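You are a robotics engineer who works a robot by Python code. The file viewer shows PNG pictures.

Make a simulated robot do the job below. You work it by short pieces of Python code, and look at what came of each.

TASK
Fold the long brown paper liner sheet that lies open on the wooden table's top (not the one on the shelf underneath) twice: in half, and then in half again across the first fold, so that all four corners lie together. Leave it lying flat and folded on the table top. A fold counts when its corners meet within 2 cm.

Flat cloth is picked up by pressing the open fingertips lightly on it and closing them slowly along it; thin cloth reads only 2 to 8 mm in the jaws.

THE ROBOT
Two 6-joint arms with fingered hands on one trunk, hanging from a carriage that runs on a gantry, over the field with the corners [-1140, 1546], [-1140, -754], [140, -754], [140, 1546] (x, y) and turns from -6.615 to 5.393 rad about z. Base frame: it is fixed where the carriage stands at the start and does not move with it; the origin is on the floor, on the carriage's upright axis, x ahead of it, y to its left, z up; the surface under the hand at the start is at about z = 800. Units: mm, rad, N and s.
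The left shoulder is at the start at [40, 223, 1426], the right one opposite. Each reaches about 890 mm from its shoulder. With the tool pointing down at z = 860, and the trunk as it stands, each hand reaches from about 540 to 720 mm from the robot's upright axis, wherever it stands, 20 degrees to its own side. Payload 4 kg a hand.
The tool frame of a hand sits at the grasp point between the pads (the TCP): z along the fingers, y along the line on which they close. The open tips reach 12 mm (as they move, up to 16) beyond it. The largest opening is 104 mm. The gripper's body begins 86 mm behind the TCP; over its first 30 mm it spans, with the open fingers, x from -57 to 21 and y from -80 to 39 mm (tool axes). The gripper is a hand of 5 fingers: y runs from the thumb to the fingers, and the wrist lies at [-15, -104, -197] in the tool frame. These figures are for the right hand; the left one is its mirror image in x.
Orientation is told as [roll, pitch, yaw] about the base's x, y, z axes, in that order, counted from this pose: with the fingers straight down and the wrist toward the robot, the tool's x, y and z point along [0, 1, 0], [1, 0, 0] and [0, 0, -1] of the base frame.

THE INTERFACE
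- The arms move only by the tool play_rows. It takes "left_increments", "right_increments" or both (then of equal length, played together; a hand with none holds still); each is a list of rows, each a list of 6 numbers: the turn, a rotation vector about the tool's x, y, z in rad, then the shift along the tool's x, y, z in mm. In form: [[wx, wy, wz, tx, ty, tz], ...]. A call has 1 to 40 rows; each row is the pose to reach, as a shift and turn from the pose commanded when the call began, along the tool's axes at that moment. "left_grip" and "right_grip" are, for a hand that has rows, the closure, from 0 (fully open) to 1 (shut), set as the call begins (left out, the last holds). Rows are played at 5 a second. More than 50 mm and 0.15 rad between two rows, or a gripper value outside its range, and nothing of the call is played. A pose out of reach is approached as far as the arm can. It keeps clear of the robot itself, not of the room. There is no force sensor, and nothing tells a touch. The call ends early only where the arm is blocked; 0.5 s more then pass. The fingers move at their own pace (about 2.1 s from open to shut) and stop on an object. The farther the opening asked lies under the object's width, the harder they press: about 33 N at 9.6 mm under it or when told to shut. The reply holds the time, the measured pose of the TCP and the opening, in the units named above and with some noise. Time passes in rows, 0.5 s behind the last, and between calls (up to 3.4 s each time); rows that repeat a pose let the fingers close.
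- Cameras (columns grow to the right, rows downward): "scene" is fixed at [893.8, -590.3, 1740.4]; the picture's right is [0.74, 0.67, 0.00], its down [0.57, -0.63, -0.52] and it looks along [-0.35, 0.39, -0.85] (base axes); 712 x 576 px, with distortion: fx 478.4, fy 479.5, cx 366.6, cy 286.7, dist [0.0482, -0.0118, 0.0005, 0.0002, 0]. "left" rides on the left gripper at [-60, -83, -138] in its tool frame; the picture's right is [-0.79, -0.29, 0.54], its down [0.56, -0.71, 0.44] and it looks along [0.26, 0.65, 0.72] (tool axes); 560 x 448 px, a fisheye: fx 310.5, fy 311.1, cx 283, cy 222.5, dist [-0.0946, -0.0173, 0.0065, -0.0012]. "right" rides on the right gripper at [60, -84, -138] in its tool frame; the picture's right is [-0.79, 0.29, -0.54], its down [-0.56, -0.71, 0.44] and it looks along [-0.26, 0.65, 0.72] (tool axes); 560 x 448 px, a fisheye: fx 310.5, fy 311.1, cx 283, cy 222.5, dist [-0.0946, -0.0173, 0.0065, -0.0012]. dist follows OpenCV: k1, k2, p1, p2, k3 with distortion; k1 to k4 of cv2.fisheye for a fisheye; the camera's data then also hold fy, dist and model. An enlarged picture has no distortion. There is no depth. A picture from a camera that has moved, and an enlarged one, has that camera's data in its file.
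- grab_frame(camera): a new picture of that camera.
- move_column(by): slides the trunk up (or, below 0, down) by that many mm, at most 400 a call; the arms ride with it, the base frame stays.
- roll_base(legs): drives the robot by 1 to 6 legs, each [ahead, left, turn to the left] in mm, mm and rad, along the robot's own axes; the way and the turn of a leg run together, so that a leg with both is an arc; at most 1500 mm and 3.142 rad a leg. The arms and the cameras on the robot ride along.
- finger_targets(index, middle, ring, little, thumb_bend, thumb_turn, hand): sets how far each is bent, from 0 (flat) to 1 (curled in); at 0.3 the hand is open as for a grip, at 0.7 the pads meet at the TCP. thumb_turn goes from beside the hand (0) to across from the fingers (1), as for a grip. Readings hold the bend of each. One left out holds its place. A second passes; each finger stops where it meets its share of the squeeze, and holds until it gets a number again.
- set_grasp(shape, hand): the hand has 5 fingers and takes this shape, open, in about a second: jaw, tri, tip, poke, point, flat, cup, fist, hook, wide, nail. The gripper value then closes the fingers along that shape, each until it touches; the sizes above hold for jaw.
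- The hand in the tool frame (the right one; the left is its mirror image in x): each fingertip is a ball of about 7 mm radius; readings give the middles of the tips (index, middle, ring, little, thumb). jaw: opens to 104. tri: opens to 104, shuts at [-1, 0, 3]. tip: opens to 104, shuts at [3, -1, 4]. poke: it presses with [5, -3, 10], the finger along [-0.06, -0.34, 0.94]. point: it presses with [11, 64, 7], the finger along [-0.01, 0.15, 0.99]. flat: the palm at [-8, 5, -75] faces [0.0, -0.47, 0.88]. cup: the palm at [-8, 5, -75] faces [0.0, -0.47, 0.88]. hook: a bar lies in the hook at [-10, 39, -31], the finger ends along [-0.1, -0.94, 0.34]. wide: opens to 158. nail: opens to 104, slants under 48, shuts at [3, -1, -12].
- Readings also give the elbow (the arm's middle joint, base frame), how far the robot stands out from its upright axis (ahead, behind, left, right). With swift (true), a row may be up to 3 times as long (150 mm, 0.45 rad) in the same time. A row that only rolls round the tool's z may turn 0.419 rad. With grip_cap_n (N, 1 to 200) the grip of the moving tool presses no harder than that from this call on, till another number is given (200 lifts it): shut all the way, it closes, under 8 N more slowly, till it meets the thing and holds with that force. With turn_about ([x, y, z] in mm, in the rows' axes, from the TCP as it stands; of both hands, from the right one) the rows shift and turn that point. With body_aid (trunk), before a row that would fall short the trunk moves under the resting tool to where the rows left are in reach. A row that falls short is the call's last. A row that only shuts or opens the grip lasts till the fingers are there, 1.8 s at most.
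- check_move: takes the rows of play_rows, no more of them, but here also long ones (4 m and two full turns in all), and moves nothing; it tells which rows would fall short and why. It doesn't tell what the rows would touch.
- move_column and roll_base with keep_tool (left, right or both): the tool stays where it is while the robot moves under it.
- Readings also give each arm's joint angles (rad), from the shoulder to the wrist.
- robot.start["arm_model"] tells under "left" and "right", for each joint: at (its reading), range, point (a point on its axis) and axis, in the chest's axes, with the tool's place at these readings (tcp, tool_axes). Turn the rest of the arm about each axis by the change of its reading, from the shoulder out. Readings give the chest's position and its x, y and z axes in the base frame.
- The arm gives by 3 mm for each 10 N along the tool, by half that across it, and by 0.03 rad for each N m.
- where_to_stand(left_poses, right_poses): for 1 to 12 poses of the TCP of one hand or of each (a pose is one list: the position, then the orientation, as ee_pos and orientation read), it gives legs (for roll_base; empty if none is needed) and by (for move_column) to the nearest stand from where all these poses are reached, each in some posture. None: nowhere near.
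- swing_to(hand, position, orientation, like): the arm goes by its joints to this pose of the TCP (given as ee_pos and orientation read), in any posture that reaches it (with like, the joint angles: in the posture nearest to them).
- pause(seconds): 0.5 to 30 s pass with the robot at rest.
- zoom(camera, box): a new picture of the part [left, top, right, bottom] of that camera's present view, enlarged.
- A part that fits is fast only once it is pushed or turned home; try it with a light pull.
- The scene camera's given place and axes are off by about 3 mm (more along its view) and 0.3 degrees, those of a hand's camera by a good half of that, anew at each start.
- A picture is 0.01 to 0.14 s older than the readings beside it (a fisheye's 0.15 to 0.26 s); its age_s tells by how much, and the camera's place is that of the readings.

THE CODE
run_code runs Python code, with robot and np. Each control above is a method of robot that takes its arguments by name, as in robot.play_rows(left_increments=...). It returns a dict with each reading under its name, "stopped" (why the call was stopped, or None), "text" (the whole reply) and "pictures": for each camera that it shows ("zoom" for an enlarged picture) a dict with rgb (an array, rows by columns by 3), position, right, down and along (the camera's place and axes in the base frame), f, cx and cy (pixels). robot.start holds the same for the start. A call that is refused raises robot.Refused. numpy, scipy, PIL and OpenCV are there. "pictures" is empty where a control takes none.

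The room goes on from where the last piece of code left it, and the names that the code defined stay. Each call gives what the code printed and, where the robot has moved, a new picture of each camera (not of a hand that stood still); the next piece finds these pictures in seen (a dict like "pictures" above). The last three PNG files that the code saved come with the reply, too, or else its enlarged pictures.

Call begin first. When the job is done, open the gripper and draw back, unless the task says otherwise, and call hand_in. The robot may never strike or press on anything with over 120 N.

Request:
begin()

```text
The code runs in /workdir/runs/start0.
clock: 0.0
left_ee_pos: [592.6, 425.2, 972.0]
left_orientation: [0.0, 0.0, 0.001]
left_gripper_width: 103.8
left_shape: jaw
left_bend: [0.3, 0.3, 0.3, 0.3, 0.3, 0.98]
left_fingertips: [[-11.7, 57.9, 3.1], [10.2, 58.7, 4.1], [31.7, 59.3, 0.4], [55.0, 53.9, -17.6], [0.1, -58.7, 2.2]]
left_joint angles: [0.372, 0.367, 0.0, 1.389, 0.393, -1.127, -0.072]
left_elbow: [186.4, 344.8, 1136.6]
right_ee_pos: [315.8, -411.2, 970.8]
right_orientation: [0.001, 0.0, -0.001]
right_gripper_width: 103.5
right_shape: jaw
right_bend: [0.3, 0.3, 0.3, 0.3, 0.3, 0.98]
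right_fingertips: [[10.4, 57.6, 3.5], [-10.1, 58.8, 4.0], [-31.1, 59.6, 0.4], [-55.2, 55.4, -18.5], [-0.4, -59.0, 1.8]]
right_joint angles: [-0.841, 1.056, 0.0, 2.176, 0.12, -0.651, 0.958]
right_elbow: [-68.8, -521.7, 1290.9]
trunk travel left (down, up): [-599.0, 201.0]
robot x, y, heading: [-0.0, -2.4, -0.0]
stands out: [668.0, 140.0, 487.0, 604.0]
chest position: [1.1, -0.3, 1425.4]
chest axes: [[1.0, 0.0, 0.0], [0.0, 1.0, 0.0], [0.0, 0.0, 1.0]]
at 0 s; pictures: scene, right, left
```

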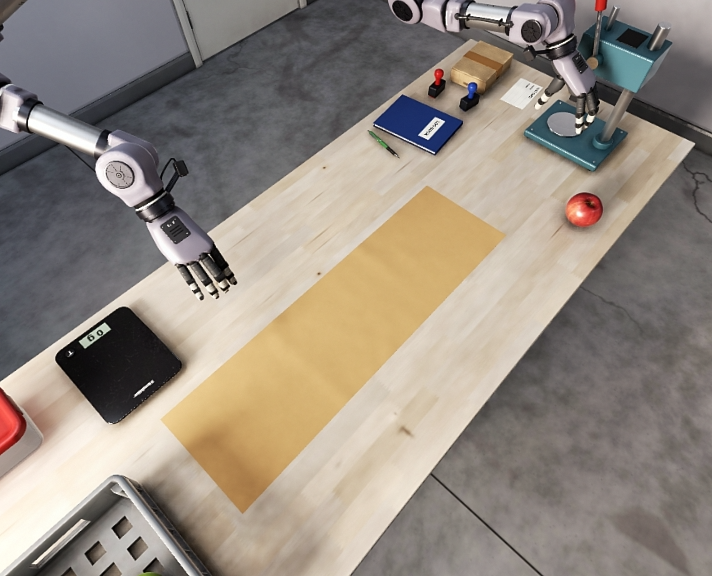

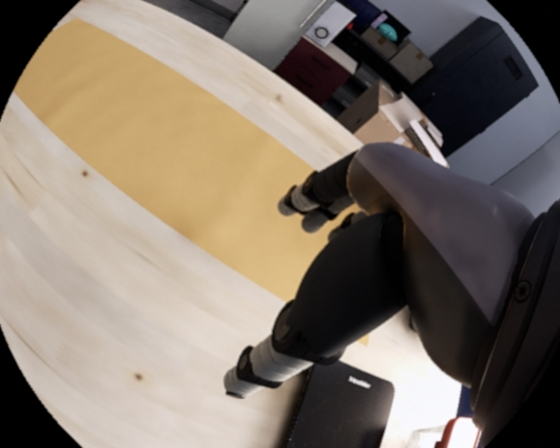

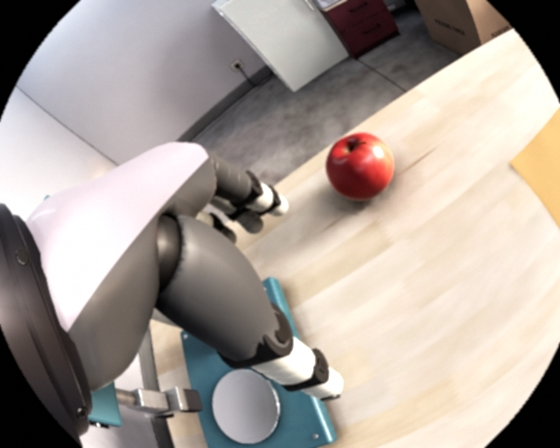

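```python
import cv2, json
from PIL import Image
print(robot.start.keys())
print(robot.start['arm_model'])
for k,p in robot.start['pictures'].items():
    print(k,{a:b for a,b in p.items() if a!='rgb'})
z=robot.zoom(camera='scene',box=[140,160,540,540])
print({a:b for a,b in z['pictures']['zoom'].items() if a!='rgb'}, z['pictures']['zoom']['rgb'].shape)
```

```text
dict_keys(['stopped', 'text', 'clock', 'left_ee_pos', 'left_orientation', 'left_gripper_width', 'left_shape', 'left_bend', 'left_fingertips', 'left_joint angles', 'left_elbow', 'right_ee_pos', 'right_orientation', 'right_gripper_width', 'right_shape', 'right_bend', 'right_fingertips', 'right_joint angles', 'right_elbow', 'trunk travel left (down, up)', 'robot x, y, heading', 'stands out', 'chest position', 'chest axes', 'pictures', 'arm_model'])
{'left': {'at': [0.37123, 0.36739, 0.0, 1.38946, 0.39252, -1.12783, -0.07173], 'range': [[-1.15192, 2.96706], [-0.40143, 2.56563], [0.0, 0.0], [0.03491, 2.51327], [-2.86234, 2.86234], [-2.00713, 2.00713], [-3.00197, 3.00197]], 'point': [[40.0, 152.4, 0.0], [40.0, 223.0, 0.0], [74.9, 260.1, -89.8], [184.7, 346.6, -288.3], [286.3, 363.7, -296.4], [488.1, 439.7, -257.1], [521.2, 439.7, -301.1]], 'axis': [[0.0, -1.0, 0.0], [0.9319, 0.0, 0.3627], [0.0, 0.0, 0.0], [0.1302, -0.9333, -0.3347], [-0.9777, -0.0648, -0.1999], [0.0572, -0.9974, 0.0431], [-0.6017, 0.0, 0.7987]], 'slides': [False, False, False, False, False, False, False], 'tcp': [592.5, 424.7, -454.4], 'tool_axes': [[0.0, 1.0, 0.0], [1.0, 0.0, -0.0001], [-0.0001, 0.0, -1.0]]}, 'right': {'at': [-0.84142, 1.05645, 0.0, 2.1773, 0.12113, -0.65031, 0.95819], 'range': [[-1.15192, 2.96706], [-0.40143, 2.56563], [0.0, 0.0], [0.03491, 2.51327], [-2.86234, 2.86234], [-2.00713, 2.00713], [-3.00197, 3.00197]], 'point': [[40.0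, -152.3, 0.0], [40.0, -223.0, 0.0], [2.1, -312.9, -33.8], [-66.0, -522.6, -135.4], [11.1, -495.2, -198.5], [210.9, -426.9, -257.1], [244.0, -426.9, -301.0]], 'axis': [[0.0, -1.0, 0.0], [-0.6664, 0.0, 0.7456], [0.0, 0.0, 0.0], [0.6491, -0.4919, 0.5802], [0.7566, 0.4962, -0.4258], [0.6539, -0.5748, 0.492], [0.6018, 0.001, -0.7986]], 'slides': [False, False, False, False, False, False, False], 'tcp': [315.4, -411.7, -454.3], 'tool_axes': [[-0.0009, 1.0, 0.0006], [1.0, 0.0009, 0.0], [0.0, 0.0006, -1.0]]}}
scene {'position': array([ 893.8, -590.3, 1740.4]), 'right': array([0.7401, 0.6725, 0.    ]), 'down': array([ 0.5729, -0.6305, -0.5237]), 'along': array([-0.3522,  0.3876, -0.8519]), 'f': 478.4, 'cx': 366.6, 'cy': 286.7, 'fy': 479.5, 'dist': array([ 0.0482, -0.0118,  0.0005,  0.0002,  0.    ]), 'model': 'radial', 'age_s': 0.079}
right {'position': array([ 232.5, -352. , 1109. ]), 'right': array([ 0.2892, -0.789 ,  0.5422]), 'down': array([-0.7056, -0.5584, -0.4363]), 'along': array([ 0.647 , -0.2564, -0.7181]), 'f': 310.5, 'cx': 283.0, 'cy': 222.5, 'fy': 311.1, 'dist': array([-0.0946, -0.0173,  0.0065, -0.0012]), 'model': 'fisheye', 'age_s': 0.183}
left {'position': array([ 509. ,  365.3, 1110.4]), 'right': array([-0.2881, -0.7897, -0.5416]), 'down': array([-0.7061,  0.5572, -0.4369]), 'along': array([ 0.6469,  0.2565, -0.7181]), 'f': 310.5, 'cx': 283.0, 'cy': 222.5, 'fy': 311.1, 'dist': array([-0.0946, -0.0173,  0.0065, -0.0012]), 'model': 'fisheye', 'age_s': 0.215}
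{'position': array([ 893.8, -590.3, 1740.4]), 'right': array([0.7401, 0.6725, 0.    ]), 'down': array([ 0.5729, -0.6305, -0.5237]), 'along': array([-0.3522,  0.3876, -0.8519]), 'f': 735.5, 'cx': 395.9, 'cy': 193.7, 'age_s': 0.079} (577, 712, 3)
at 0 s; pictures: 002_zoom.png
```

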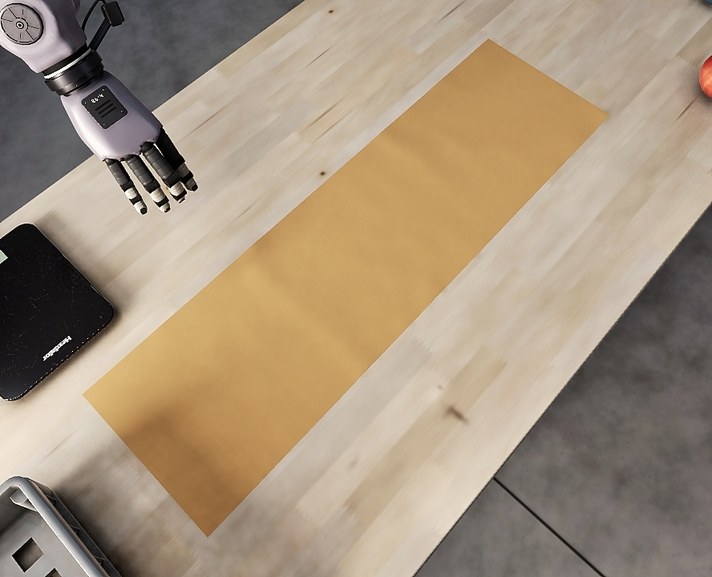

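```python
from scipy.spatial.transform import Rotation as Rot
def ray(p,uv):
    uv=np.array(uv,float).reshape(-1,1,2)
    K=np.array([[p['f'],0,p['cx']],[0,p.get('fy',p['f']),p['cy']],[0,0,1.]])
    if p.get('model')=='fisheye':
        n=cv2.fisheye.undistortPoints(uv,K,np.array(p['dist'],float))
    elif 'dist' in p:
        n=cv2.undistortPoints(uv,K,np.array(p['dist'],float))
    else:
        n=cv2.undistortPoints(uv,K,None)
    n=n.reshape(-1,2)
    d=n[:,:1]*p['right']+n[:,1:]*p['down']+p['along']
    return d/np.linalg.norm(d,axis=1,keepdims=True)
def onz(p,uv,z=800):
    d=ray(p,uv); o=np.array(p['position'])
    return o+d*((z-o[2])/d[:,2:3])
def proj(p,P):
    P=np.array(P,float).reshape(-1,3)-p['position']
    c=np.stack([P@p['right'],P@p['down'],P@p['along']],1)
    K=np.array([[p['f'],0,p['cx']],[0,p.get('fy',p['f']),p['cy']],[0,0,1.]])
    if p.get('model')=='fisheye':
        return cv2.fisheye.projectPoints(c.reshape(-1,1,3),np.zeros(3),np.zeros(3),K,np.array(p['dist'],float))[0].reshape(-1,2)
    return cv2.projectPoints(c,np.zeros(3),np.zeros(3),K,np.array(p.get('dist',np.zeros(5)),float))[0].reshape(-1,2)
def tri(obs):
    A=np.zeros((3,3));b=np.zeros(3)
    for p,uv in obs:
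        d=ray(p,uv)[0];M=np.eye(3)-np.outer(d,d);A+=M;b+=M@p['position']
    X=np.linalg.solve(A,b)
    return X,[float(np.linalg.norm(np.cross(X-p['position'],ray(p,uv)[0]))) for p,uv in obs]
np.set_printoptions(precision=1,suppress=True)
pz=z['pictures']['zoom']
C=onz(pz,[[83,396],[208,537],[608,117],[488,39]])
print(C); print([np.linalg.norm(C[i]-C[(i+1)%4]) for i in range(4)])
S=robot.start['pictures']
print(tri([(pz,[608,117]),(S['left'],[511,163])]))
print(tri([(pz,[488,39]),(S['right'],[13,92])]))
print(tri([(pz,[322,174]),(S['right'],[85,173])]))
print('table',onz(S['scene'],[[694,143],[350,575],[470,40],[0,380],[540,330],[250,198]]))
print('things',onz(S['scene'],[[185,366],[112,423],[125,307],[584,215],[398,157],[435,153],[595,172],[525,135],[120,477],[210,570]]))
def ortho(p,x0=150,x1=850,y0=-700,y1=500,z=800,s=1.0,name=None,grid=True):
    # picture: right = -y ; up = +x  (as seen from robot)
    ys=np.arange(y1,y0,-1/s); xs=np.arange(x1,x0,-1/s)
    X,Y=np.meshgrid(xs,ys,indexing='ij')
    uv=proj(p,np.stack([X.ravel(),Y.ravel(),np.full(X.size,z)],1)).astype(np.float32)
    im=cv2.remap(np.ascontiguousarray(p['rgb']),uv[:,0].reshape(X.shape),uv[:,1].reshape(X.shape),cv2.INTER_CUBIC)
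    if grid:
        for x in range(int(np.ceil(x0/100))*100,int(x1),100):
            r=int((x1-x)*s); cv2.line(im,(0,r),(12,r),(0,0,255),1); cv2.putText(im,str(x),(14,r+4),0,0.4,(0,0,255),1)
            for y in range(int(np.ceil(y0/100))*100,int(y1),100):
                cv2.drawMarker(im,(int((y1-y)*s),r),(0,0,255),cv2.MARKER_CROSS,5,1)
        for y in range(int(np.ceil(y0/100))*100,int(y1),100):
            c=int((y1-y)*s); cv2.putText(im,str(y),(c-12,12),0,0.4,(0,0,255),1)
    if name: Image.fromarray(im).save(name)
    return im
ortho(S['scene'],name='o.png')
```

```text
[[ 412.7 -658.2  800. ]
 [ 658.9 -657.6  800. ]
 [ 659.6  173.2  800. ]
 [ 412.   176.   800. ]]
[np.float64(246.15167178775286), np.float64(830.8008290838982), np.float64(247.66523275879234), np.float64(834.2078434928166)]
(array([657.2, 175.1, 796.3]), [1.7780114245443843, 1.7780114245445808])
(array([425.2, 145.8, 771.2]), [43.678477821009444, 43.6784778210093])
(array([ 395.6, -209.7,  796.3]), [0.8643219506954655, 0.864321950695394])
table [[ 860.2  787.1  800. ]
 [ 862.5 -597.1  800. ]
 [ 114.7  776.2  800. ]
 [ 105.6 -822.7  800. ]
 [ 857.8    9.4  800. ]
 [ 100.3 -166.4  800. ]]
things [[ 355.3 -559.3  800. ]
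 [ 347.7 -723.3  800. ]
 [ 142.6 -563.   800. ]
 [ 767.3  361.2  800. ]
 [ 287.4  205.7  800. ]
 [ 353.5  286.1  800. ]
 [ 714.7  512.4  800. ]
 [ 498.5  511.8  800. ]
 [ 445.1 -767.3  800. ]
 [ 683.8 -748.   800. ]]
at 0 s; pictures: o.png
```

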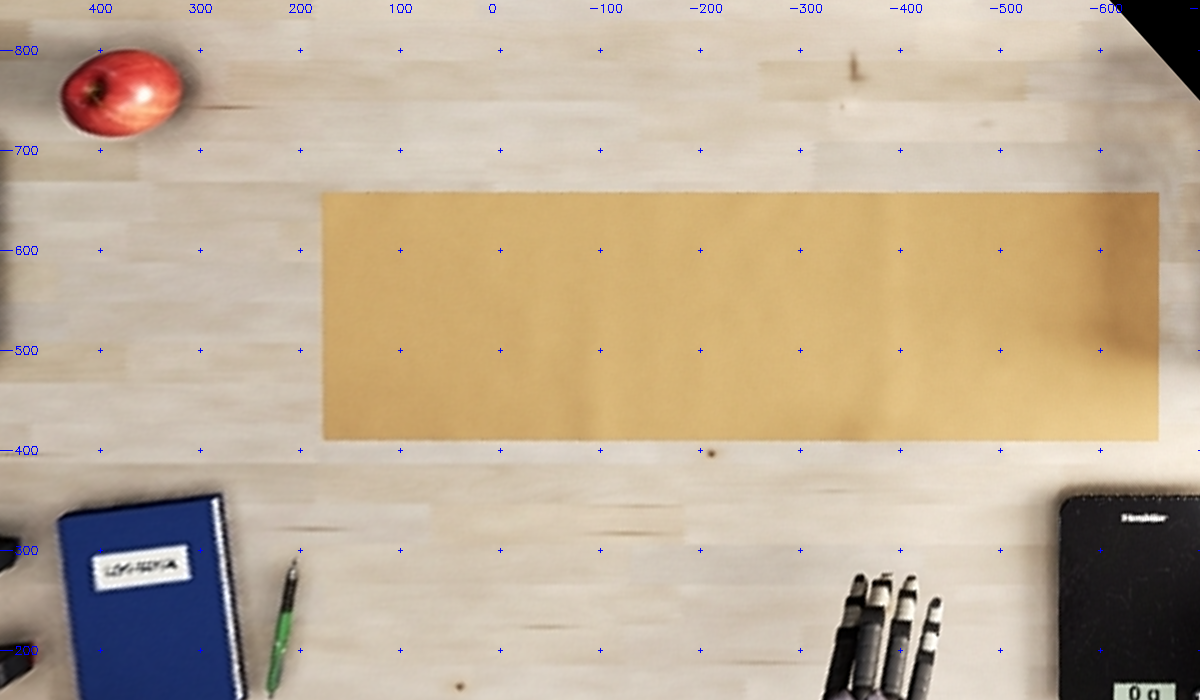

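```python
import time
R0=np.array([[0,1,0],[1,0,0],[0,0,-1.]]).T
def RR(roll=0,pitch=0,yaw=0): return Rot.from_euler('xyz',[roll,pitch,yaw]).as_matrix()@R0
def eul(R): return Rot.from_matrix(R@R0.T).as_euler('xyz')
last=robot.start
cmd={}
def sync(r=None,hands=('left','right')):
    r=r or last
    for h in hands: cmd[h]=(np.array(r[h+'_ee_pos'],float),RR(*r[h+'_orientation']))
sync()
def rep(r=None,hands=('left','right'),tips=False):
    r=r or last
    for h in hands:
        p=np.array(r[h+'_ee_pos']);
        print(h,p,'d',p-cmd[h][0],'ori',r[h+'_orientation'],'w',r[h+'_gripper_width'],'bend',r[h+'_bend'])
        if tips: print('   tips',wtips(h,r).round(1).tolist())
    if r['stopped']: print('STOPPED',r['stopped'])
def wtips(h,r=None):
    r=r or last
    return np.array(r[h+'_ee_pos'])+np.array(r[h+'_fingertips'])@RR(*r[h+'_orientation']).T
def interp(a,b,t):
    rv=Rot.from_matrix(a[1].T@b[1]).as_rotvec()
    return (a[0]+(b[0]-a[0])*t, a[1]@Rot.from_rotvec(rv*t).as_matrix())
def rows_of(h,poses):
    p0,Rc=cmd[h]
    return [[*map(float,Rot.from_matrix(Rc.T@R).as_rotvec()),*map(float,Rc.T@(np.array(p)-p0))] for p,R in poses]
def play(paths,grips={},**kw):
    global last
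    n=len(next(iter(paths.values())))
    for i in range(0,n,40):
        args={}
        for h,ps in paths.items():
            args[h+'_increments']=rows_of(h,ps[i:i+40])
            if h in grips and i==0: args[h+'_grip']=float(grips[h])
        last=robot.play_rows(**args,**kw)
        for h,ps in paths.items():
            p,R=ps[i:i+40][-1]; cmd[h]=(np.array(p,float),R)
        if last['stopped']:
            print('STOPPED',last['text']); sync(last,tuple(paths)); raise RuntimeError('stopped')
    return last
def mkpath(way,step=30,astep=0.1):
    # way: dict hand -> list of (pos,R)
    out={h:[] for h in way}; cur={h:cmd[h] for h in way}
    for k in range(len(next(iter(way.values())))):
        n=1; tg={}
        for h in way:
            p,R=way[h][k]; R=cur[h][1] if R is None else R; tg[h]=(np.array(p,float),R)
            n=max(n,int(np.ceil(np.linalg.norm(tg[h][0]-cur[h][0])/step)),int(np.ceil(Rot.from_matrix(cur[h][1].T@R).magnitude()/astep)))
        for h in way:
            out[h]+=[interp(cur[h],tg[h],(i+1)/n) for i in range(n)]; cur[h]=tg[h]
    return out
def go(step=30,astep=0.1,grips={},kw={},**way):
    way={h:(w if isinstance(w,list) else [w]) for h,w in way.items()}
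    return play(mkpath(way,step,astep),grips,**kw)
def chk(**way):
    way={h:(w if isinstance(w,list) else [w]) for h,w in way.items()}
    r=robot.check_move(**{h+'_increments':rows_of(h,[(p,cmd[h][1] if R is None else R) for p,R in w]) for h,w in way.items()})
    print(r['text']); return r
def grip(n=1,kw={},**g):
    return play({h:[cmd[h]]*n for h in g},g,**kw)
def wts(L=None,Rr=None):
    a={}
    if L: a['left_poses']=[list(map(float,x)) for x in L]
    if Rr: a['right_poses']=[list(map(float,x)) for x in Rr]
    r=robot.where_to_stand(**a); print(r['text']); return r
# lengthwise fold with both hands
wts([[x,140,z,0,0,0] for x,z in[(430,810),(535,930),(660,810)]],[[x,-620,z,0,0,0] for x,z in[(430,810),(535,930),(660,810)]])
# end to end, one hand
wts([[535,y,z,0,0,-1.57] for y,z in[(160,810),(-240,1100),(-650,810)]])
wts(None,[[535,y,z,0,0,1.57] for y,z in[(160,810),(-240,1100),(-650,810)]])
# end to end, two hands
wts([[440,y,z,0,0,1.57] for y,z in[(160,810),]],[[630,y,z,0,0,1.57] for y,z in[(160,810),]])
wts([[440,y,z,0,0,1.57] for y,z in[(-640,810),]],[[630,y,z,0,0,1.57] for y,z in[(-640,810),]])
wts([[630,y,z,0,0,-1.57] for y,z in[(160,810),]],[[440,y,z,0,0,-1.57] for y,z in[(160,810),]])
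```

```text
legs: [[136.8, -225.0, 0.0]]
by: -100.0
legs: [[75.0, -300.0, 0.0], [0.0, 0.0, -0.524]]
by: -100.0
legs: [[0.0, -150.0, 0.0], [0.0, 0.0, 0.524]]
by: -200.0
legs: None
by: None
legs: None
by: None
legs: None
by: None
at 0 s; pictures: scene
```

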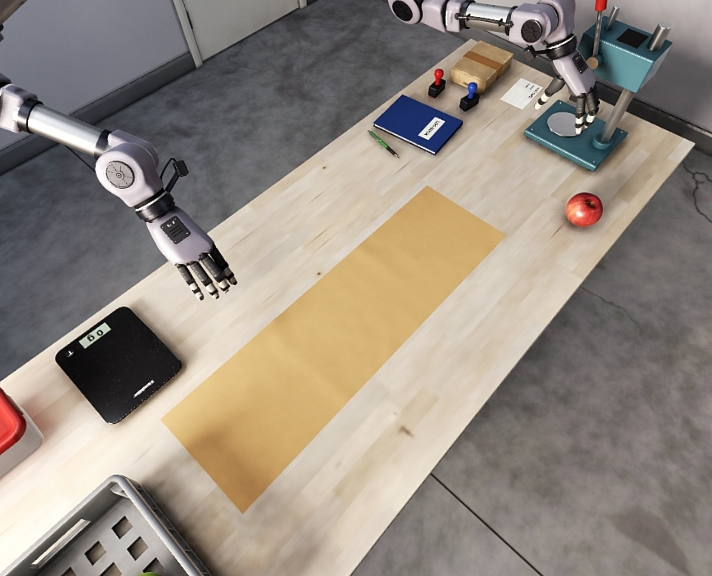

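```python
from scipy.optimize import least_squares
AM=robot.start['arm_model']
def rodr(a,t):
    K=np.array([[0,-a[2],a[1]],[a[2],0,-a[0]],[-a[1],a[0],0]]); return np.eye(3)+np.sin(t)*K+(1-np.cos(t))*K@K
JI=[0,1,3,4,5,6]
MM={h:dict(ax=[np.array(AM[h]['axis'][i])/np.linalg.norm(AM[h]['axis'][i]) for i in JI],pt=[np.array(AM[h]['point'][i]) for i in JI],
  at=np.array(AM[h]['at'])[JI],rg=np.array(AM[h]['range'])[JI],tcp=np.array(AM[h]['tcp']),R=np.array(AM[h]['tool_axes']).T) for h in AM}
def fk(h,q,full=False):
    m=MM[h];R=np.eye(3);t=np.zeros(3);pts=[];axs=[]
    for i in range(6):
        pts.append(R@m['pt'][i]+t);axs.append(R@m['ax'][i])
        Q=rodr(m['ax'][i],q[i]-m['at'][i]); t=t+R@(m['pt'][i]-Q@m['pt'][i]); R=R@Q
    p=R@m['tcp']+t
    return (p,R@m['R'],np.array(pts),np.array(axs)) if full else (p,R@m['R'])
def ik(h,p,R,base,q0=None,it=60):
    # base=(x,y,heading,chest z)
    B=rodr([0,0,1],base[2]); pc=B.T@(np.array(p,float)-[base[0],base[1],base[3]]); Rc=B.T@R
    m=MM[h]; q=np.array(m['at'] if q0 is None else q0,float)
    for _ in range(it):
        pp,Rr,pts,axs=fk(h,q,True)
        e=np.r_[(pc-pp)/300,Rot.from_matrix(Rc@Rr.T).as_rotvec()]
        if np.linalg.norm(e)<1e-3: break
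        J=np.vstack([np.cross(axs,pp-pts).T/300,axs.T])
        dq=np.linalg.solve(J.T@J+0.003*np.eye(6),J.T@e); dq*=min(1,0.4/max(1e-9,np.abs(dq).max()))
        q=np.clip(q+dq,m['rg'][:,0],m['rg'][:,1])
    mar=np.minimum(q-m['rg'][:,0],m['rg'][:,1]-q).min()
    return q,float(np.linalg.norm(e)),float(mar),(pts@B.T+[base[0],base[1],base[3]])
def qnow(h): return np.array(last[h+'_joint angles'])[JI]
def basenow():
    b=last['robot x, y, heading']; return (last['chest position'][0],last['chest position'][1],b[2],last['chest position'][2])
for h in ('left','right'):
    print(ik(h,*cmd[h],basenow())[:3])
def test(h,poses,base,q0=None):
    q=MM[h]['at'] if q0 is None else q0
    if q0 is None: q=MM['left']['at']*( [1,1,1,1,1,1] if h=='left' else [1,1,1,-1,1,-1])
    out=[]
    for p,R in poses:
        q,e,m,pts=ik(h,p,R,base,q); out.append((q.copy(),e,m,pts))
    return out
for hd in (0,-0.4,-0.8,-1.2):
  for cz in (1425,1325,1225):
    best=[]
    for by in range(-200,700,50):
      for bx in (40,130):
        a=test('left',[([630,160,810],RR(0,0,-1.57))],(bx,by,hd,cz))[0]
        b=test('right',[([440,160,810],RR(0,0,-1.57))],(bx,by,hd,cz))[0]
        if a[1]<0.01 and b[1]<0.01: best.append((round(min(a[2],b[2]),2),bx,by,a[0].round(1).tolist(),b[0].round(1).tolist()))
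    print(hd,cz,sorted(best)[-1:] )
```

```text
(array([ 0.4,  0.4,  1.4,  0.4, -1.1, -0.1]), 6.189525951640715e-05, 0.7721708134010328)
(array([-0.8,  1.1,  2.2,  0.1, -0.7,  1. ]), 0.0002684859328789795, 0.31126989808779015)
0 1425 []
0 1325 []
0 1225 []
-0.4 1425 []
-0.4 1325 []
-0.4 1225 []
-0.8 1425 []
-0.8 1325 []
-0.8 1225 []
-1.2 1425 []
-1.2 1325 []
-1.2 1225 []
at 0 s; pictures: none, as the robot has not moved
```

```python
seeds={'left':[MM['left']['at'],np.array([-0.8,1.05,2.17,-0.12,-0.65,-0.96]),np.array([0.3,0.8,1.5,0.8,-1.0,-1.5]),np.array([0.3,0.5,1.5,0,-1.0,1.5])]}
seeds['right']=[s*np.array([1,1,1,-1,1,-1]) for s in seeds['left']]
def bestik(h,p,R,base):
    b=None
    for s in seeds[h]:
        r=ik(h,p,R,base,s,40)
        if r[1]<0.01 and (b is None or r[2]>b[2]): b=r
        if b is not None and b[2]>0.3: break
    return b
t=time.time()
for cz in (1300,):
  for yaw in (-1.57,-0.8,0,0.8,1.57):
    print('left cz',cz,'yaw',yaw,' y from 700 to -400')
    for x in range(800,100,-100):
        print(x,' '.join(('%4.1f'%r[2] if r else '   .') for r in [bestik('left',[x,y,810],RR(0,0,yaw),(0,0,0,cz)) for y in range(700,-500,-100)]))
print(time.time()-t)
```

```text
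left cz 1300 yaw -1.57  y from 700 to -400
800    .    .    .    .    .    .    .    .    .    .    .    .
700    .    .    .    .    .    .    .    .    .    .    .    .
600    .    .    .    .    .  0.4  0.3  0.1    .    .    .    .
500    .    .    .  0.2  0.2  0.2  0.2  0.0    .    .    .    .
400    .    .  0.3  0.3  0.3  0.2  0.1    .    .    .    .    .
300    .  0.4  0.6  0.6  0.4  0.2  0.1    .    .    .    .    .
200    .  0.6  0.1  0.1  0.2  0.1    .    .    .    .    .    .
left cz 1300 yaw -0.8  y from 700 to -400
800    .    .    .    .    .    .    .    .    .    .    .    .
700    .    .    .    .    .    .    .    .    .    .    .    .
600    .    .    .  0.7  0.6  0.4  0.2  0.0    .    .    .    .
500    .    .  0.7  0.7  0.7  0.4  0.1    .    .    .    .    .
400    .  0.8  0.9  0.7  0.5  0.4  0.0    .    .    .    .    .
300  0.6  0.6  0.4  0.4  0.3  0.2    .    .    .    .    .    .
200  0.5    .    .    .  0.2  0.1    .    .    .    .    .    .
left cz 1300 yaw 0  y from 700 to -400
800    .    .    .    .    .    .    .    .    .    .    .    .
700    .    .    .  0.4  0.5  0.3  0.1    .    .    .    .    .
600    .    .  0.9  0.7  0.5  0.2  0.0    .    .    .    .    .
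500    .  1.1  1.0  0.8  0.5  0.2    .    .    .    .    .    .
400  1.0  0.8  0.7  0.5  0.5  0.1    .    .    .    .    .    .
300    .    .  0.1  0.4  0.3  0.0    .    .    .    .    .    .
200    .    .    .    .  0.2    .    .    .    .    .    .    .
left cz 1300 yaw 0.8  y from 700 to -400
800    .    .    .    .    .    .    .    .    .    .    .    .
700    .    .    .  0.1  0.3  0.2    .    .    .    .    .    .
600    .  0.6  0.7  0.5  0.3  0.1    .    .    .    .    .    .
500  0.8  1.0  0.8  0.6  0.3  0.0    .    .    .    .    .    .
400  1.0  0.9  0.7  0.6  0.2    .    .    .    .    .    .    .
300  0.3  0.3  0.5  0.4  0.2    .    .    .    .    .    .    .
200    .    .    .  0.3  0.1    .    .    .    .    .    .    .
left cz 1300 yaw 1.57  y from 700 to -400
800    .    .    .    .    .    .    .    .    .    .    .    .
700    .    .    .    .    .    .    .    .    .    .    .    .
600    .    .  0.5  0.4  0.3  0.1    .    .    .    .    .    .
500  0.4  0.7  0.5  0.4  0.2  0.0    .    .    .    .    .    .
400  0.7  0.5  0.4  0.3  0.2    .    .    .    .    .    .    .
300  0.8  0.5  0.4  0.3  0.1    .    .    .    .    .    .    .
200    .    .  0.4  0.3  0.0    .    .    .    .    .    .    .
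45.09451365470886
at 0 s; pictures: none, as the robot has not moved
```

```python
go(left=([520,350,1040],None),right=([420,-340,1040],None))
last=robot.roll_base(legs=[[130,-238,0]]); sync()
print(last['text'])
```

```text
clock: 3.7
left_ee_pos: [648.2, 119.1, 1039.2]
left_orientation: [0.0, 0.0, 0.003]
left_gripper_width: 103.8
left_shape: jaw
left_bend: [0.3, 0.3, 0.3, 0.3, 0.3, 0.98]
left_fingertips: [[-11.7, 57.9, 3.1], [10.2, 58.7, 4.1], [31.7, 59.3, 0.4], [55.0, 53.9, -17.6], [0.1, -58.7, 2.2]]
left_joint angles: [0.171, 0.311, 0.0, 1.923, 0.278, -1.435, 0.106]
left_elbow: [254.8, 98.8, 1107.0]
right_ee_pos: [549.3, -572.1, 1040.4]
right_orientation: [0.0, 0.0, 0.003]
right_gripper_width: 103.7
right_shape: jaw
right_bend: [0.3, 0.3, 0.3, 0.3, 0.3, 0.98]
right_fingertips: [[10.4, 57.6, 3.5], [-10.1, 58.8, 4.0], [-31.1, 59.6, 0.4], [-55.2, 55.4, -18.5], [-0.4, -59.0, 1.8]]
right_joint angles: [-0.15, 0.433, 0.0, 2.258, 0.302, -1.421, 0.272]
right_elbow: [152.2, -597.8, 1110.7]
trunk travel left (down, up): [-599.0, 201.0]
robot x, y, heading: [128.7, -231.2, 0.001]
stands out: [594.0, 94.0, 414.0, 437.0]
chest position: [130.3, -233.3, 1426.4]
chest axes: [[1.0, 0.0018, 0.0], [-0.0018, 1.0, -0.0002], [0.0, 0.0002, 1.0]]
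at 4 s; pictures: scene, right, left
```

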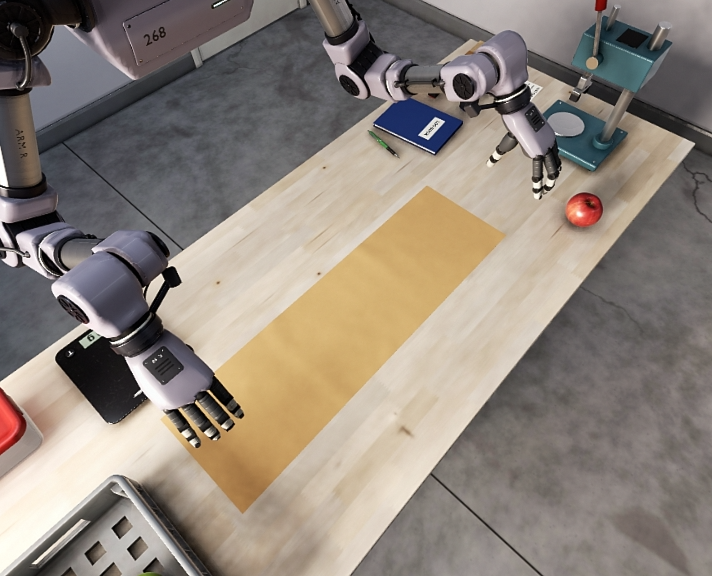

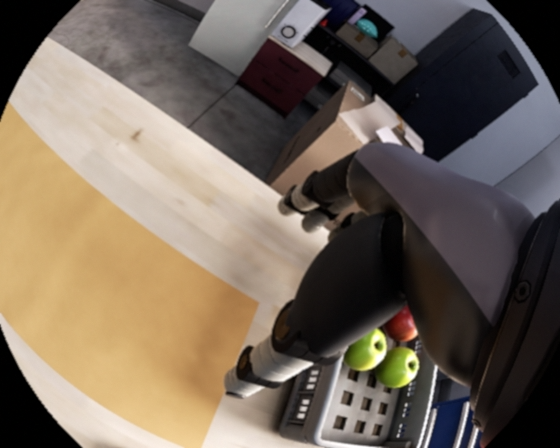

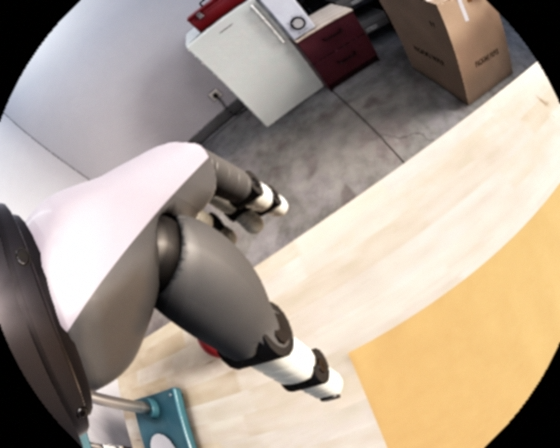

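```python
print(tri([(pz,[208,537]),(seen['right'],[259,302])]))
print(tri([(pz,[608,117]),(seen['left'],[349,354]),(S['left'],[511,163])]))
print('crate',tri([(S['scene'],[118,478]),(seen['right'],[318,440])]))
tab={}
for shape in ('jaw','tri'):
    last=robot.set_grasp(shape=shape,hand='left')
    for g in (0,0.2,0.4,0.6,0.7,0.8,0.9,1.0):
        grip(n=3,left=g)
        print(shape,g,last['left_gripper_width'],last['left_fingertips'],last['left_bend'])
        tab[shape,g]=np.array(last['left_fingertips'])
```

```text
(array([ 658.3, -658.7,  799.6]), [1.1514925301519485, 1.1514925301520587])
(array([655.9, 177.5, 797. ]), [3.1121754245944215, 3.3786854544612663, 2.441912556161183])
crate (array([ 482.3, -756.5,  889.3]), [4.7689133843264155, 4.768913384326395])
jaw 0 103.8 [[-11.7, 57.9, 3.1], [10.2, 58.7, 4.1], [31.7, 59.3, 0.4], [55.0, 53.9, -17.6], [0.1, -58.7, 2.2]] [0.3, 0.3, 0.3, 0.3, 0.3, 0.98]
jaw 0.2 81.8 [[-9.9, 47.0, 3.7], [10.6, 48.8, 4.3], [30.1, 49.4, 0.2], [53.5, 46.6, -14.6], [0.3, -50.3, 3.2]] [0.39, 0.38, 0.38, 0.39, 0.38, 0.98]
jaw 0.4 61.7 [[-9.6, 38.1, 4.2], [9.5, 38.1, 4.1], [29.9, 37.7, 0.7], [51.3, 36.7, -12.2], [0.5, -38.7, 2.0]] [0.46, 0.46, 0.46, 0.46, 0.46, 0.99]
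jaw 0.6 38.9 [[-8.9, 26.7, 3.8], [10.3, 27.3, 4.1], [27.9, 28.1, 0.1], [48.6, 28.8, -12.2], [-0.2, -27.9, 2.9]] [0.54, 0.54, 0.54, 0.54, 0.56, 1.0]
jaw 0.7 31.4 [[-7.6, 22.8, 4.1], [9.4, 22.7, 4.5], [28.4, 22.6, 0.0], [48.1, 24.2, -13.6], [0.6, -23.4, 3.4]] [0.58, 0.58, 0.58, 0.58, 0.58, 1.0]
jaw 0.8 20.4 [[-7.4, 17.1, 3.2], [10.3, 18.2, 3.2], [27.4, 18.5, -0.2], [47.3, 18.4, -12.2], [0.4, -18.5, 3.3]] [0.62, 0.62, 0.62, 0.62, 0.62, 1.0]
jaw 0.9 9.5 [[-6.8, 11.7, 4.2], [10.0, 13.0, 4.1], [26.8, 12.8, 0.3], [45.6, 14.1, -12.6], [0.1, -12.8, 3.0]] [0.66, 0.65, 0.66, 0.66, 0.66, 1.0]
jaw 1.0 0.3 [[-6.4, 4.4, 4.2], [10.2, 2.1, 4.1], [26.2, 4.4, -0.3], [44.5, 4.9, -11.8], [2.2, -0.1, 1.3]] [0.7, 0.71, 0.71, 0.71, 0.73, 1.0]
tri 0 102.4 [[-10.9, 58.0, 2.8], [10.1, 59.1, 4.2], [25.8, -8.2, -54.9], [42.6, -9.8, -62.0], [0.6, -60.2, 2.5]] [0.31, 0.3, 0.95, 0.96, 0.3, 0.98]
tri 0.2 83.2 [[-9.4, 47.2, 4.2], [9.9, 49.2, 3.4], [26.3, -6.2, -54.6], [42.6, -9.8, -62.0], [-0.6, -49.7, 3.5]] [0.38, 0.38, 0.95, 0.96, 0.38, 0.98]
tri 0.4 62.8 [[-9.2, 39.4, 3.8], [10.2, 39.1, 3.5], [26.3, -6.2, -54.6], [42.6, -9.8, -62.0], [0.0, -39.4, 3.1]] [0.45, 0.46, 0.95, 0.96, 0.46, 0.99]
tri 0.6 42.3 [[-7.9, 28.2, 4.0], [9.9, 28.3, 3.9], [26.3, -6.2, -54.6], [42.6, -9.8, -62.0], [-0.7, -28.8, 3.2]] [0.54, 0.54, 0.95, 0.96, 0.54, 1.0]
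tri 0.7 31.9 [[-6.4, 22.4, 4.0], [9.9, 23.8, 3.7], [26.3, -6.2, -54.6], [41.5, -9.7, -60.8], [-0.6, -23.8, 3.1]] [0.59, 0.58, 0.95, 0.96, 0.57, 1.0]
tri 0.8 19.8 [[-7.2, 17.6, 3.7], [10.4, 16.3, 3.2], [26.3, -6.2, -54.6], [42.1, -9.7, -62.4], [-0.5, -18.1, 3.2]] [0.61, 0.62, 0.95, 0.96, 0.62, 1.0]
tri 0.9 8.8 [[-6.1, 11.4, 3.6], [10.3, 10.8, 3.3], [26.1, -7.1, -56.4], [42.1, -9.7, -62.4], [-0.1, -9.8, 2.3]] [0.68, 0.68, 0.96, 0.96, 0.67, 1.0]
tri 1.0 0.0 [[-6.1, 3.9, 3.1], [10.7, 0.6, 1.5], [26.0, -7.3, -61.7], [42.2, -9.7, -67.1], [0.5, -0.9, 0.2]] [0.7, 0.72, 0.99, 1.0, 0.73, 1.0]
at 27 s; pictures: scene, left
```

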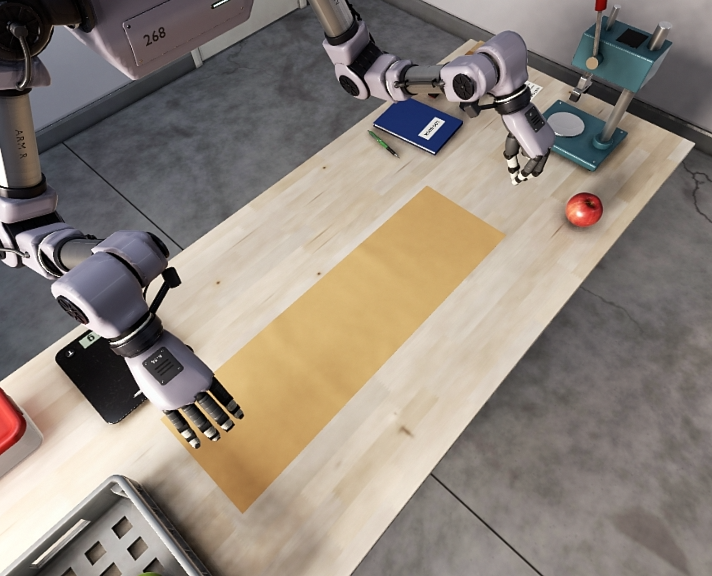

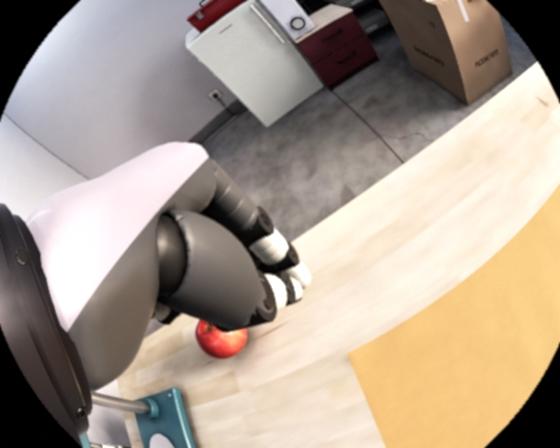

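```python
last=robot.move_column(by=-70); sync()
go(left=([616,150,850],RR()),right=([560,-450,950],RR()),grips={'left':0.5})
go(left=([616,150,818],RR()),step=10)
rep(tips=True)
for zz in (814,812,810,808,806):
    go(left=([616,150,zz],RR()))
    print(zz,end=' ');rep(hands=['left'])
    if last['left_ee_pos'][2]-zz>1.8: break
rep(hands=['left'],tips=True)
```

```text
left [618.5 148.9 816.3] d [ 2.5 -1.1 -1.7] ori [0.0, 0.0, 0.003] w 50.9 bend [0.5, 0.5, 0.95, 0.96, 0.51, 1.0]
   tips [[651.5, 141.0, 812.5], [651.0, 159.0, 812.3], [611.2, 174.2, 871.4], [608.0, 191.1, 878.2], [583.7, 148.7, 814.3]]
right [ 557.8 -464.9  951.6] d [ -2.2 -14.9   1.6] ori [0.0, 0.0, 0.003] w 103.7 bend [0.3, 0.3, 0.3, 0.3, 0.3, 0.98]
   tips [[615.4, -454.3, 948.1], [616.6, -474.8, 947.6], [617.5, -495.8, 951.2], [613.4, -519.9, 970.1], [498.8, -465.5, 949.8]]
814 left [618.  149.6 813.2] d [ 2.  -0.4 -0.8] ori [0.0, 0.0, 0.003] w 50.9 bend [0.5, 0.5, 0.95, 0.96, 0.51, 1.0]
812 left [617.9 150.2 811.6] d [ 1.9  0.2 -0.4] ori [0.0, -0.002, 0.003] w 50.8 bend [0.5, 0.5, 0.95, 0.96, 0.51, 1.0]
810 left [618.2 150.1 811.3] d [2.2 0.1 1.3] ori [0.003, -0.003, 0.0] w 50.9 bend [0.5, 0.51, 0.95, 0.96, 0.51, 1.0]
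808 left [618.9 149.5 812.4] d [ 2.9 -0.5  4.4] ori [0.001, -0.003, 0.0] w 51.5 bend [0.51, 0.51, 0.95, 0.96, 0.5, 1.0]
left [618.9 149.5 812.4] d [ 2.9 -0.5  4.4] ori [0.001, -0.003, 0.0] w 51.5 bend [0.51, 0.51, 0.95, 0.96, 0.5, 1.0]
   tips [[650.6, 142.0, 808.9], [650.9, 159.4, 807.8], [611.5, 174.7, 867.5], [608.3, 191.6, 874.3], [584.1, 149.4, 810.3]]
at 35 s; pictures: scene, right, left
```

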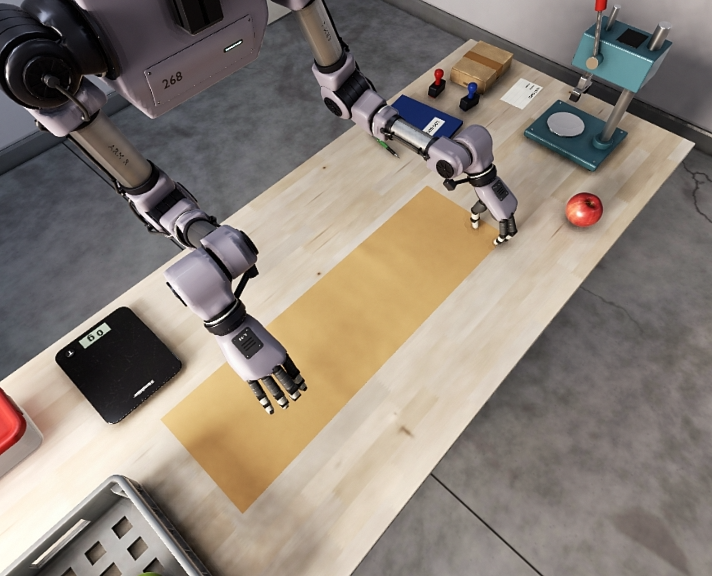

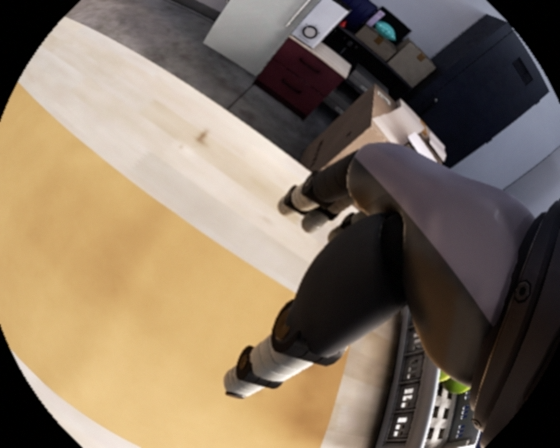

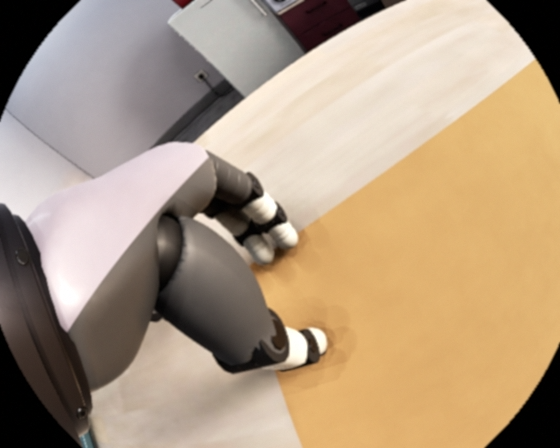

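```python
sync(hands=['right'])
KEYS=('clock','left_','right_','trunk','robot x','stands out','chest')
def extra(r=None):
    r=r or last
    t=[l for l in r['text'].split('\n') if not l.startswith(KEYS)]
    if t: print('EXTRA',t)
_play=play
def play(paths,grips={},**kw):
    r=_play(paths,grips,**kw); extra(r); return r
def zm(cam,P,half=50,name=None):
    p=robot.grab_frame(camera=cam)['pictures'][cam]
    u,v=proj(p,P)[0]; H,W=p['rgb'].shape[:2]; hv=half*H/W
    u=np.clip(u,half,W-half); v=np.clip(v,hv,H-hv)
    q=robot.zoom(camera=cam,box=[int(u-half),int(v-hv),int(u+half),int(v+hv)])['pictures']['zoom']
    if name: Image.fromarray(q['rgb']).save(name)
    return q
Rp=RR(0,-0.02,0)
go(left=([616,150,809.5],Rp)); rep(hands=['left'],tips=True)
x=616
for g in (0.6,0.7,0.8):
    x-=5.5
    play({'left':[(np.array([x,150,809.5]),Rp)]*2},{'left':g}); rep(hands=['left'],tips=True)
zm('scene',[610,150,810],60,'a.png');
```

```text
EXTRA ["left joints allow a turn about the tool's z of: [2.094, -2.967]"]
left [618.8 150.3 812.2] d [2.8 0.3 2.7] ori [-0.001, -0.014, 0.003] w 52.9 bend [0.5, 0.49, 0.95, 0.96, 0.49, 1.0]
   tips [[651.5, 142.0, 808.9], [652.5, 160.4, 807.9], [610.8, 175.6, 867.2], [607.4, 192.5, 873.9], [584.0, 150.1, 809.7]]
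EXTRA ["left joints allow a turn about the tool's z of: [2.094, -2.967]"]
left [612.1 150.  810.2] d [1.6 0.  0.7] ori [0.0, -0.018, 0.003] w 30.1 bend [0.67, 0.66, 0.97, 0.98, 0.87, 1.0]
   tips [[627.2, 143.3, 809.4], [628.1, 160.3, 809.7], [604.4, 176.0, 868.0], [601.4, 191.5, 874.2], [608.6, 148.1, 814.6]]
EXTRA ["left joints allow a turn about the tool's z of: [2.443, -3.142]"]
left [608.3 149.4 811.6] d [ 3.3 -0.6  2.1] ori [0.002, -0.026, 0.0] w 26.7 bend [0.62, 0.63, 0.98, 0.99, 0.63, 1.0]
   tips [[626.7, 142.3, 808.7], [626.7, 159.3, 810.4], [599.6, 175.4, 871.1], [595.7, 191.1, 876.3], [598.3, 149.2, 810.9]]
EXTRA ["left joints allow a turn about the tool's z of: [2.793, -3.142]"]
left [603.4 148.6 811.7] d [ 3.9 -1.4  2.2] ori [0.002, -0.026, 0.0] w 19.6 bend [0.64, 0.66, 1.0, 1.0, 0.63, 1.0]
   tips [[620.8, 142.6, 809.3], [617.9, 158.5, 810.2], [597.1, 175.4, 876.7], [593.6, 191.8, 881.4], [595.7, 148.3, 811.0]]
at 39 s; pictures: scene, left, a.png
```

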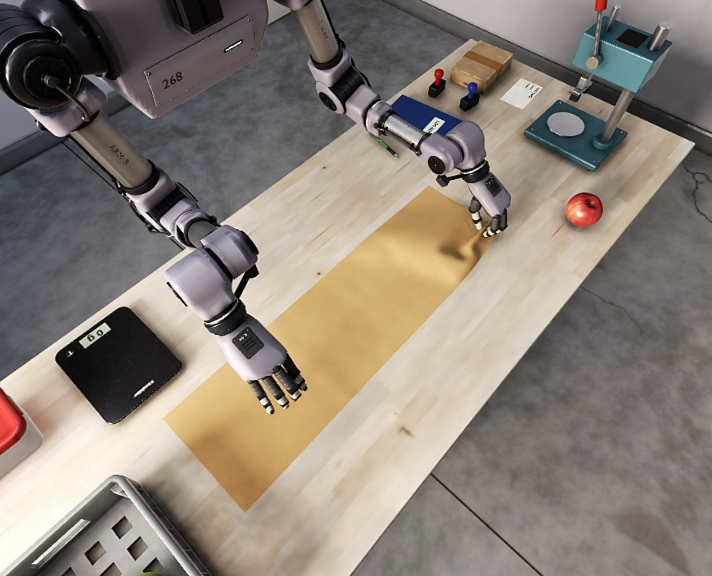

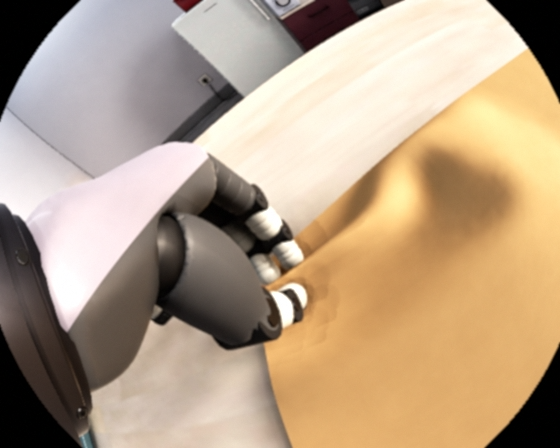

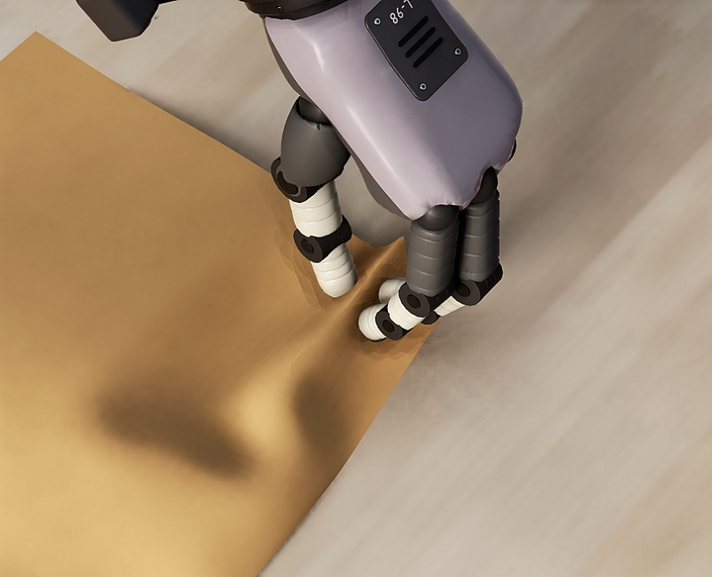

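```python
KEYS=KEYS+('left joints allow','right joints allow')
play({'left':[(np.array([598,150,809.5]),Rp)]*6},{'left':1.0}); rep(hands=['left'],tips=True)
zm('scene',[610,150,810],50,'a.png');
go(left=([595,150,860],Rp),step=8); rep(hands=['left'],tips=True)
zm('scene',[600,120,830],70,'b.png');
```

```text
left [600.6 149.5 811.6] d [ 2.6 -0.5  2.1] ori [0.002, -0.026, 0.0] w 9.7 bend [0.67, 0.7, 1.0, 1.0, 0.69, 1.0]
   tips [[613.7, 142.5, 808.4], [610.5, 159.8, 809.9], [594.3, 176.3, 876.6], [590.8, 192.7, 881.3], [600.3, 149.1, 813.3]]
left [597.4 149.5 859.7] d [ 2.4 -0.5 -0.3] ori [0.003, -0.021, 0.001] w 5.6 bend [0.67, 0.7, 1.0, 1.0, 0.7, 1.0]
   tips [[609.3, 143.8, 855.7], [605.6, 159.8, 858.1], [591.4, 176.2, 924.8], [587.9, 192.6, 929.4], [595.3, 150.3, 859.3]]
at 43 s; pictures: scene, left, a.png, b.png
```

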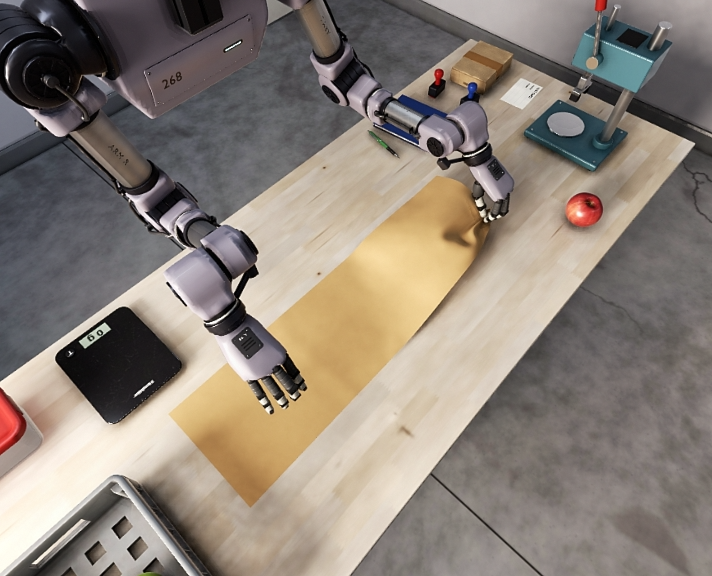

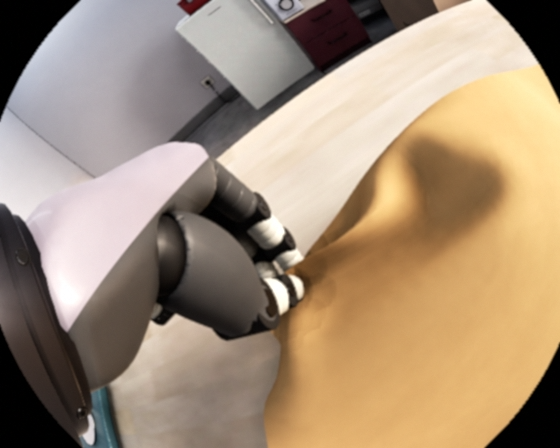

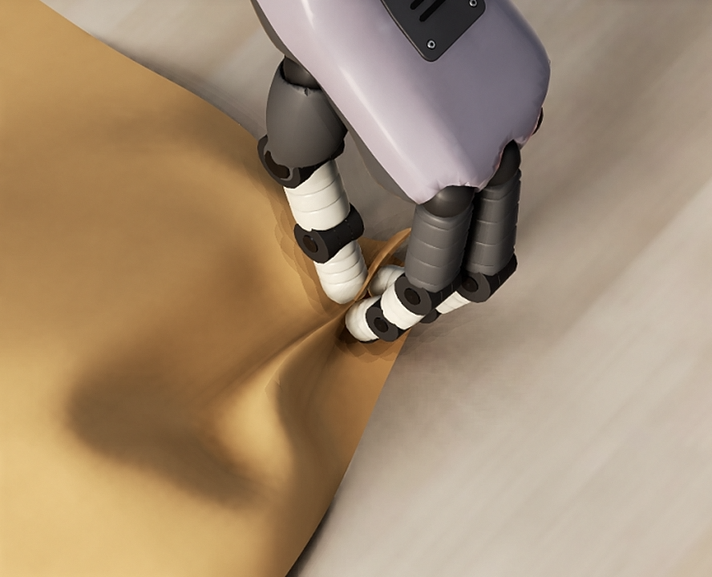

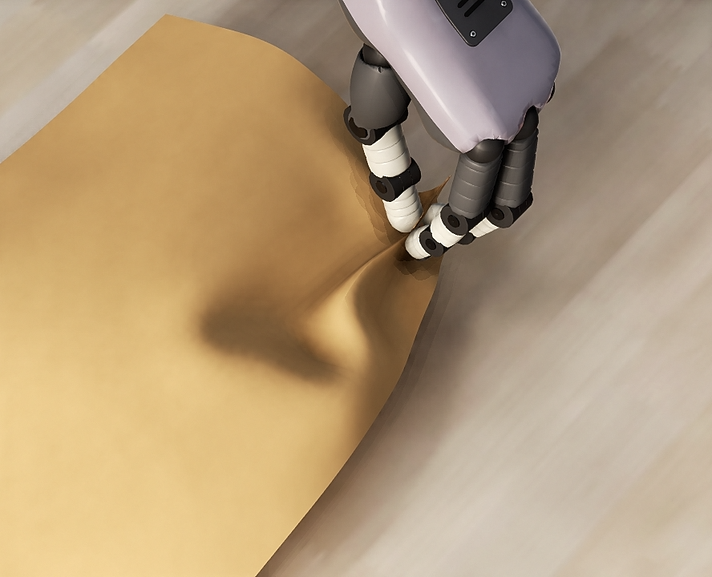

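```python
go(left=([600,150,816],Rp),step=8)
grip(n=6,left=0.4)
go(left=([580,170,920],RR()),step=15)
zm('scene',[600,120,800],70,'b.png');
ortho(robot.grab_frame(camera='scene')['pictures']['scene'],name='o.png');
```

```text
at 49 s; pictures: scene, left, b.png, o.png
```

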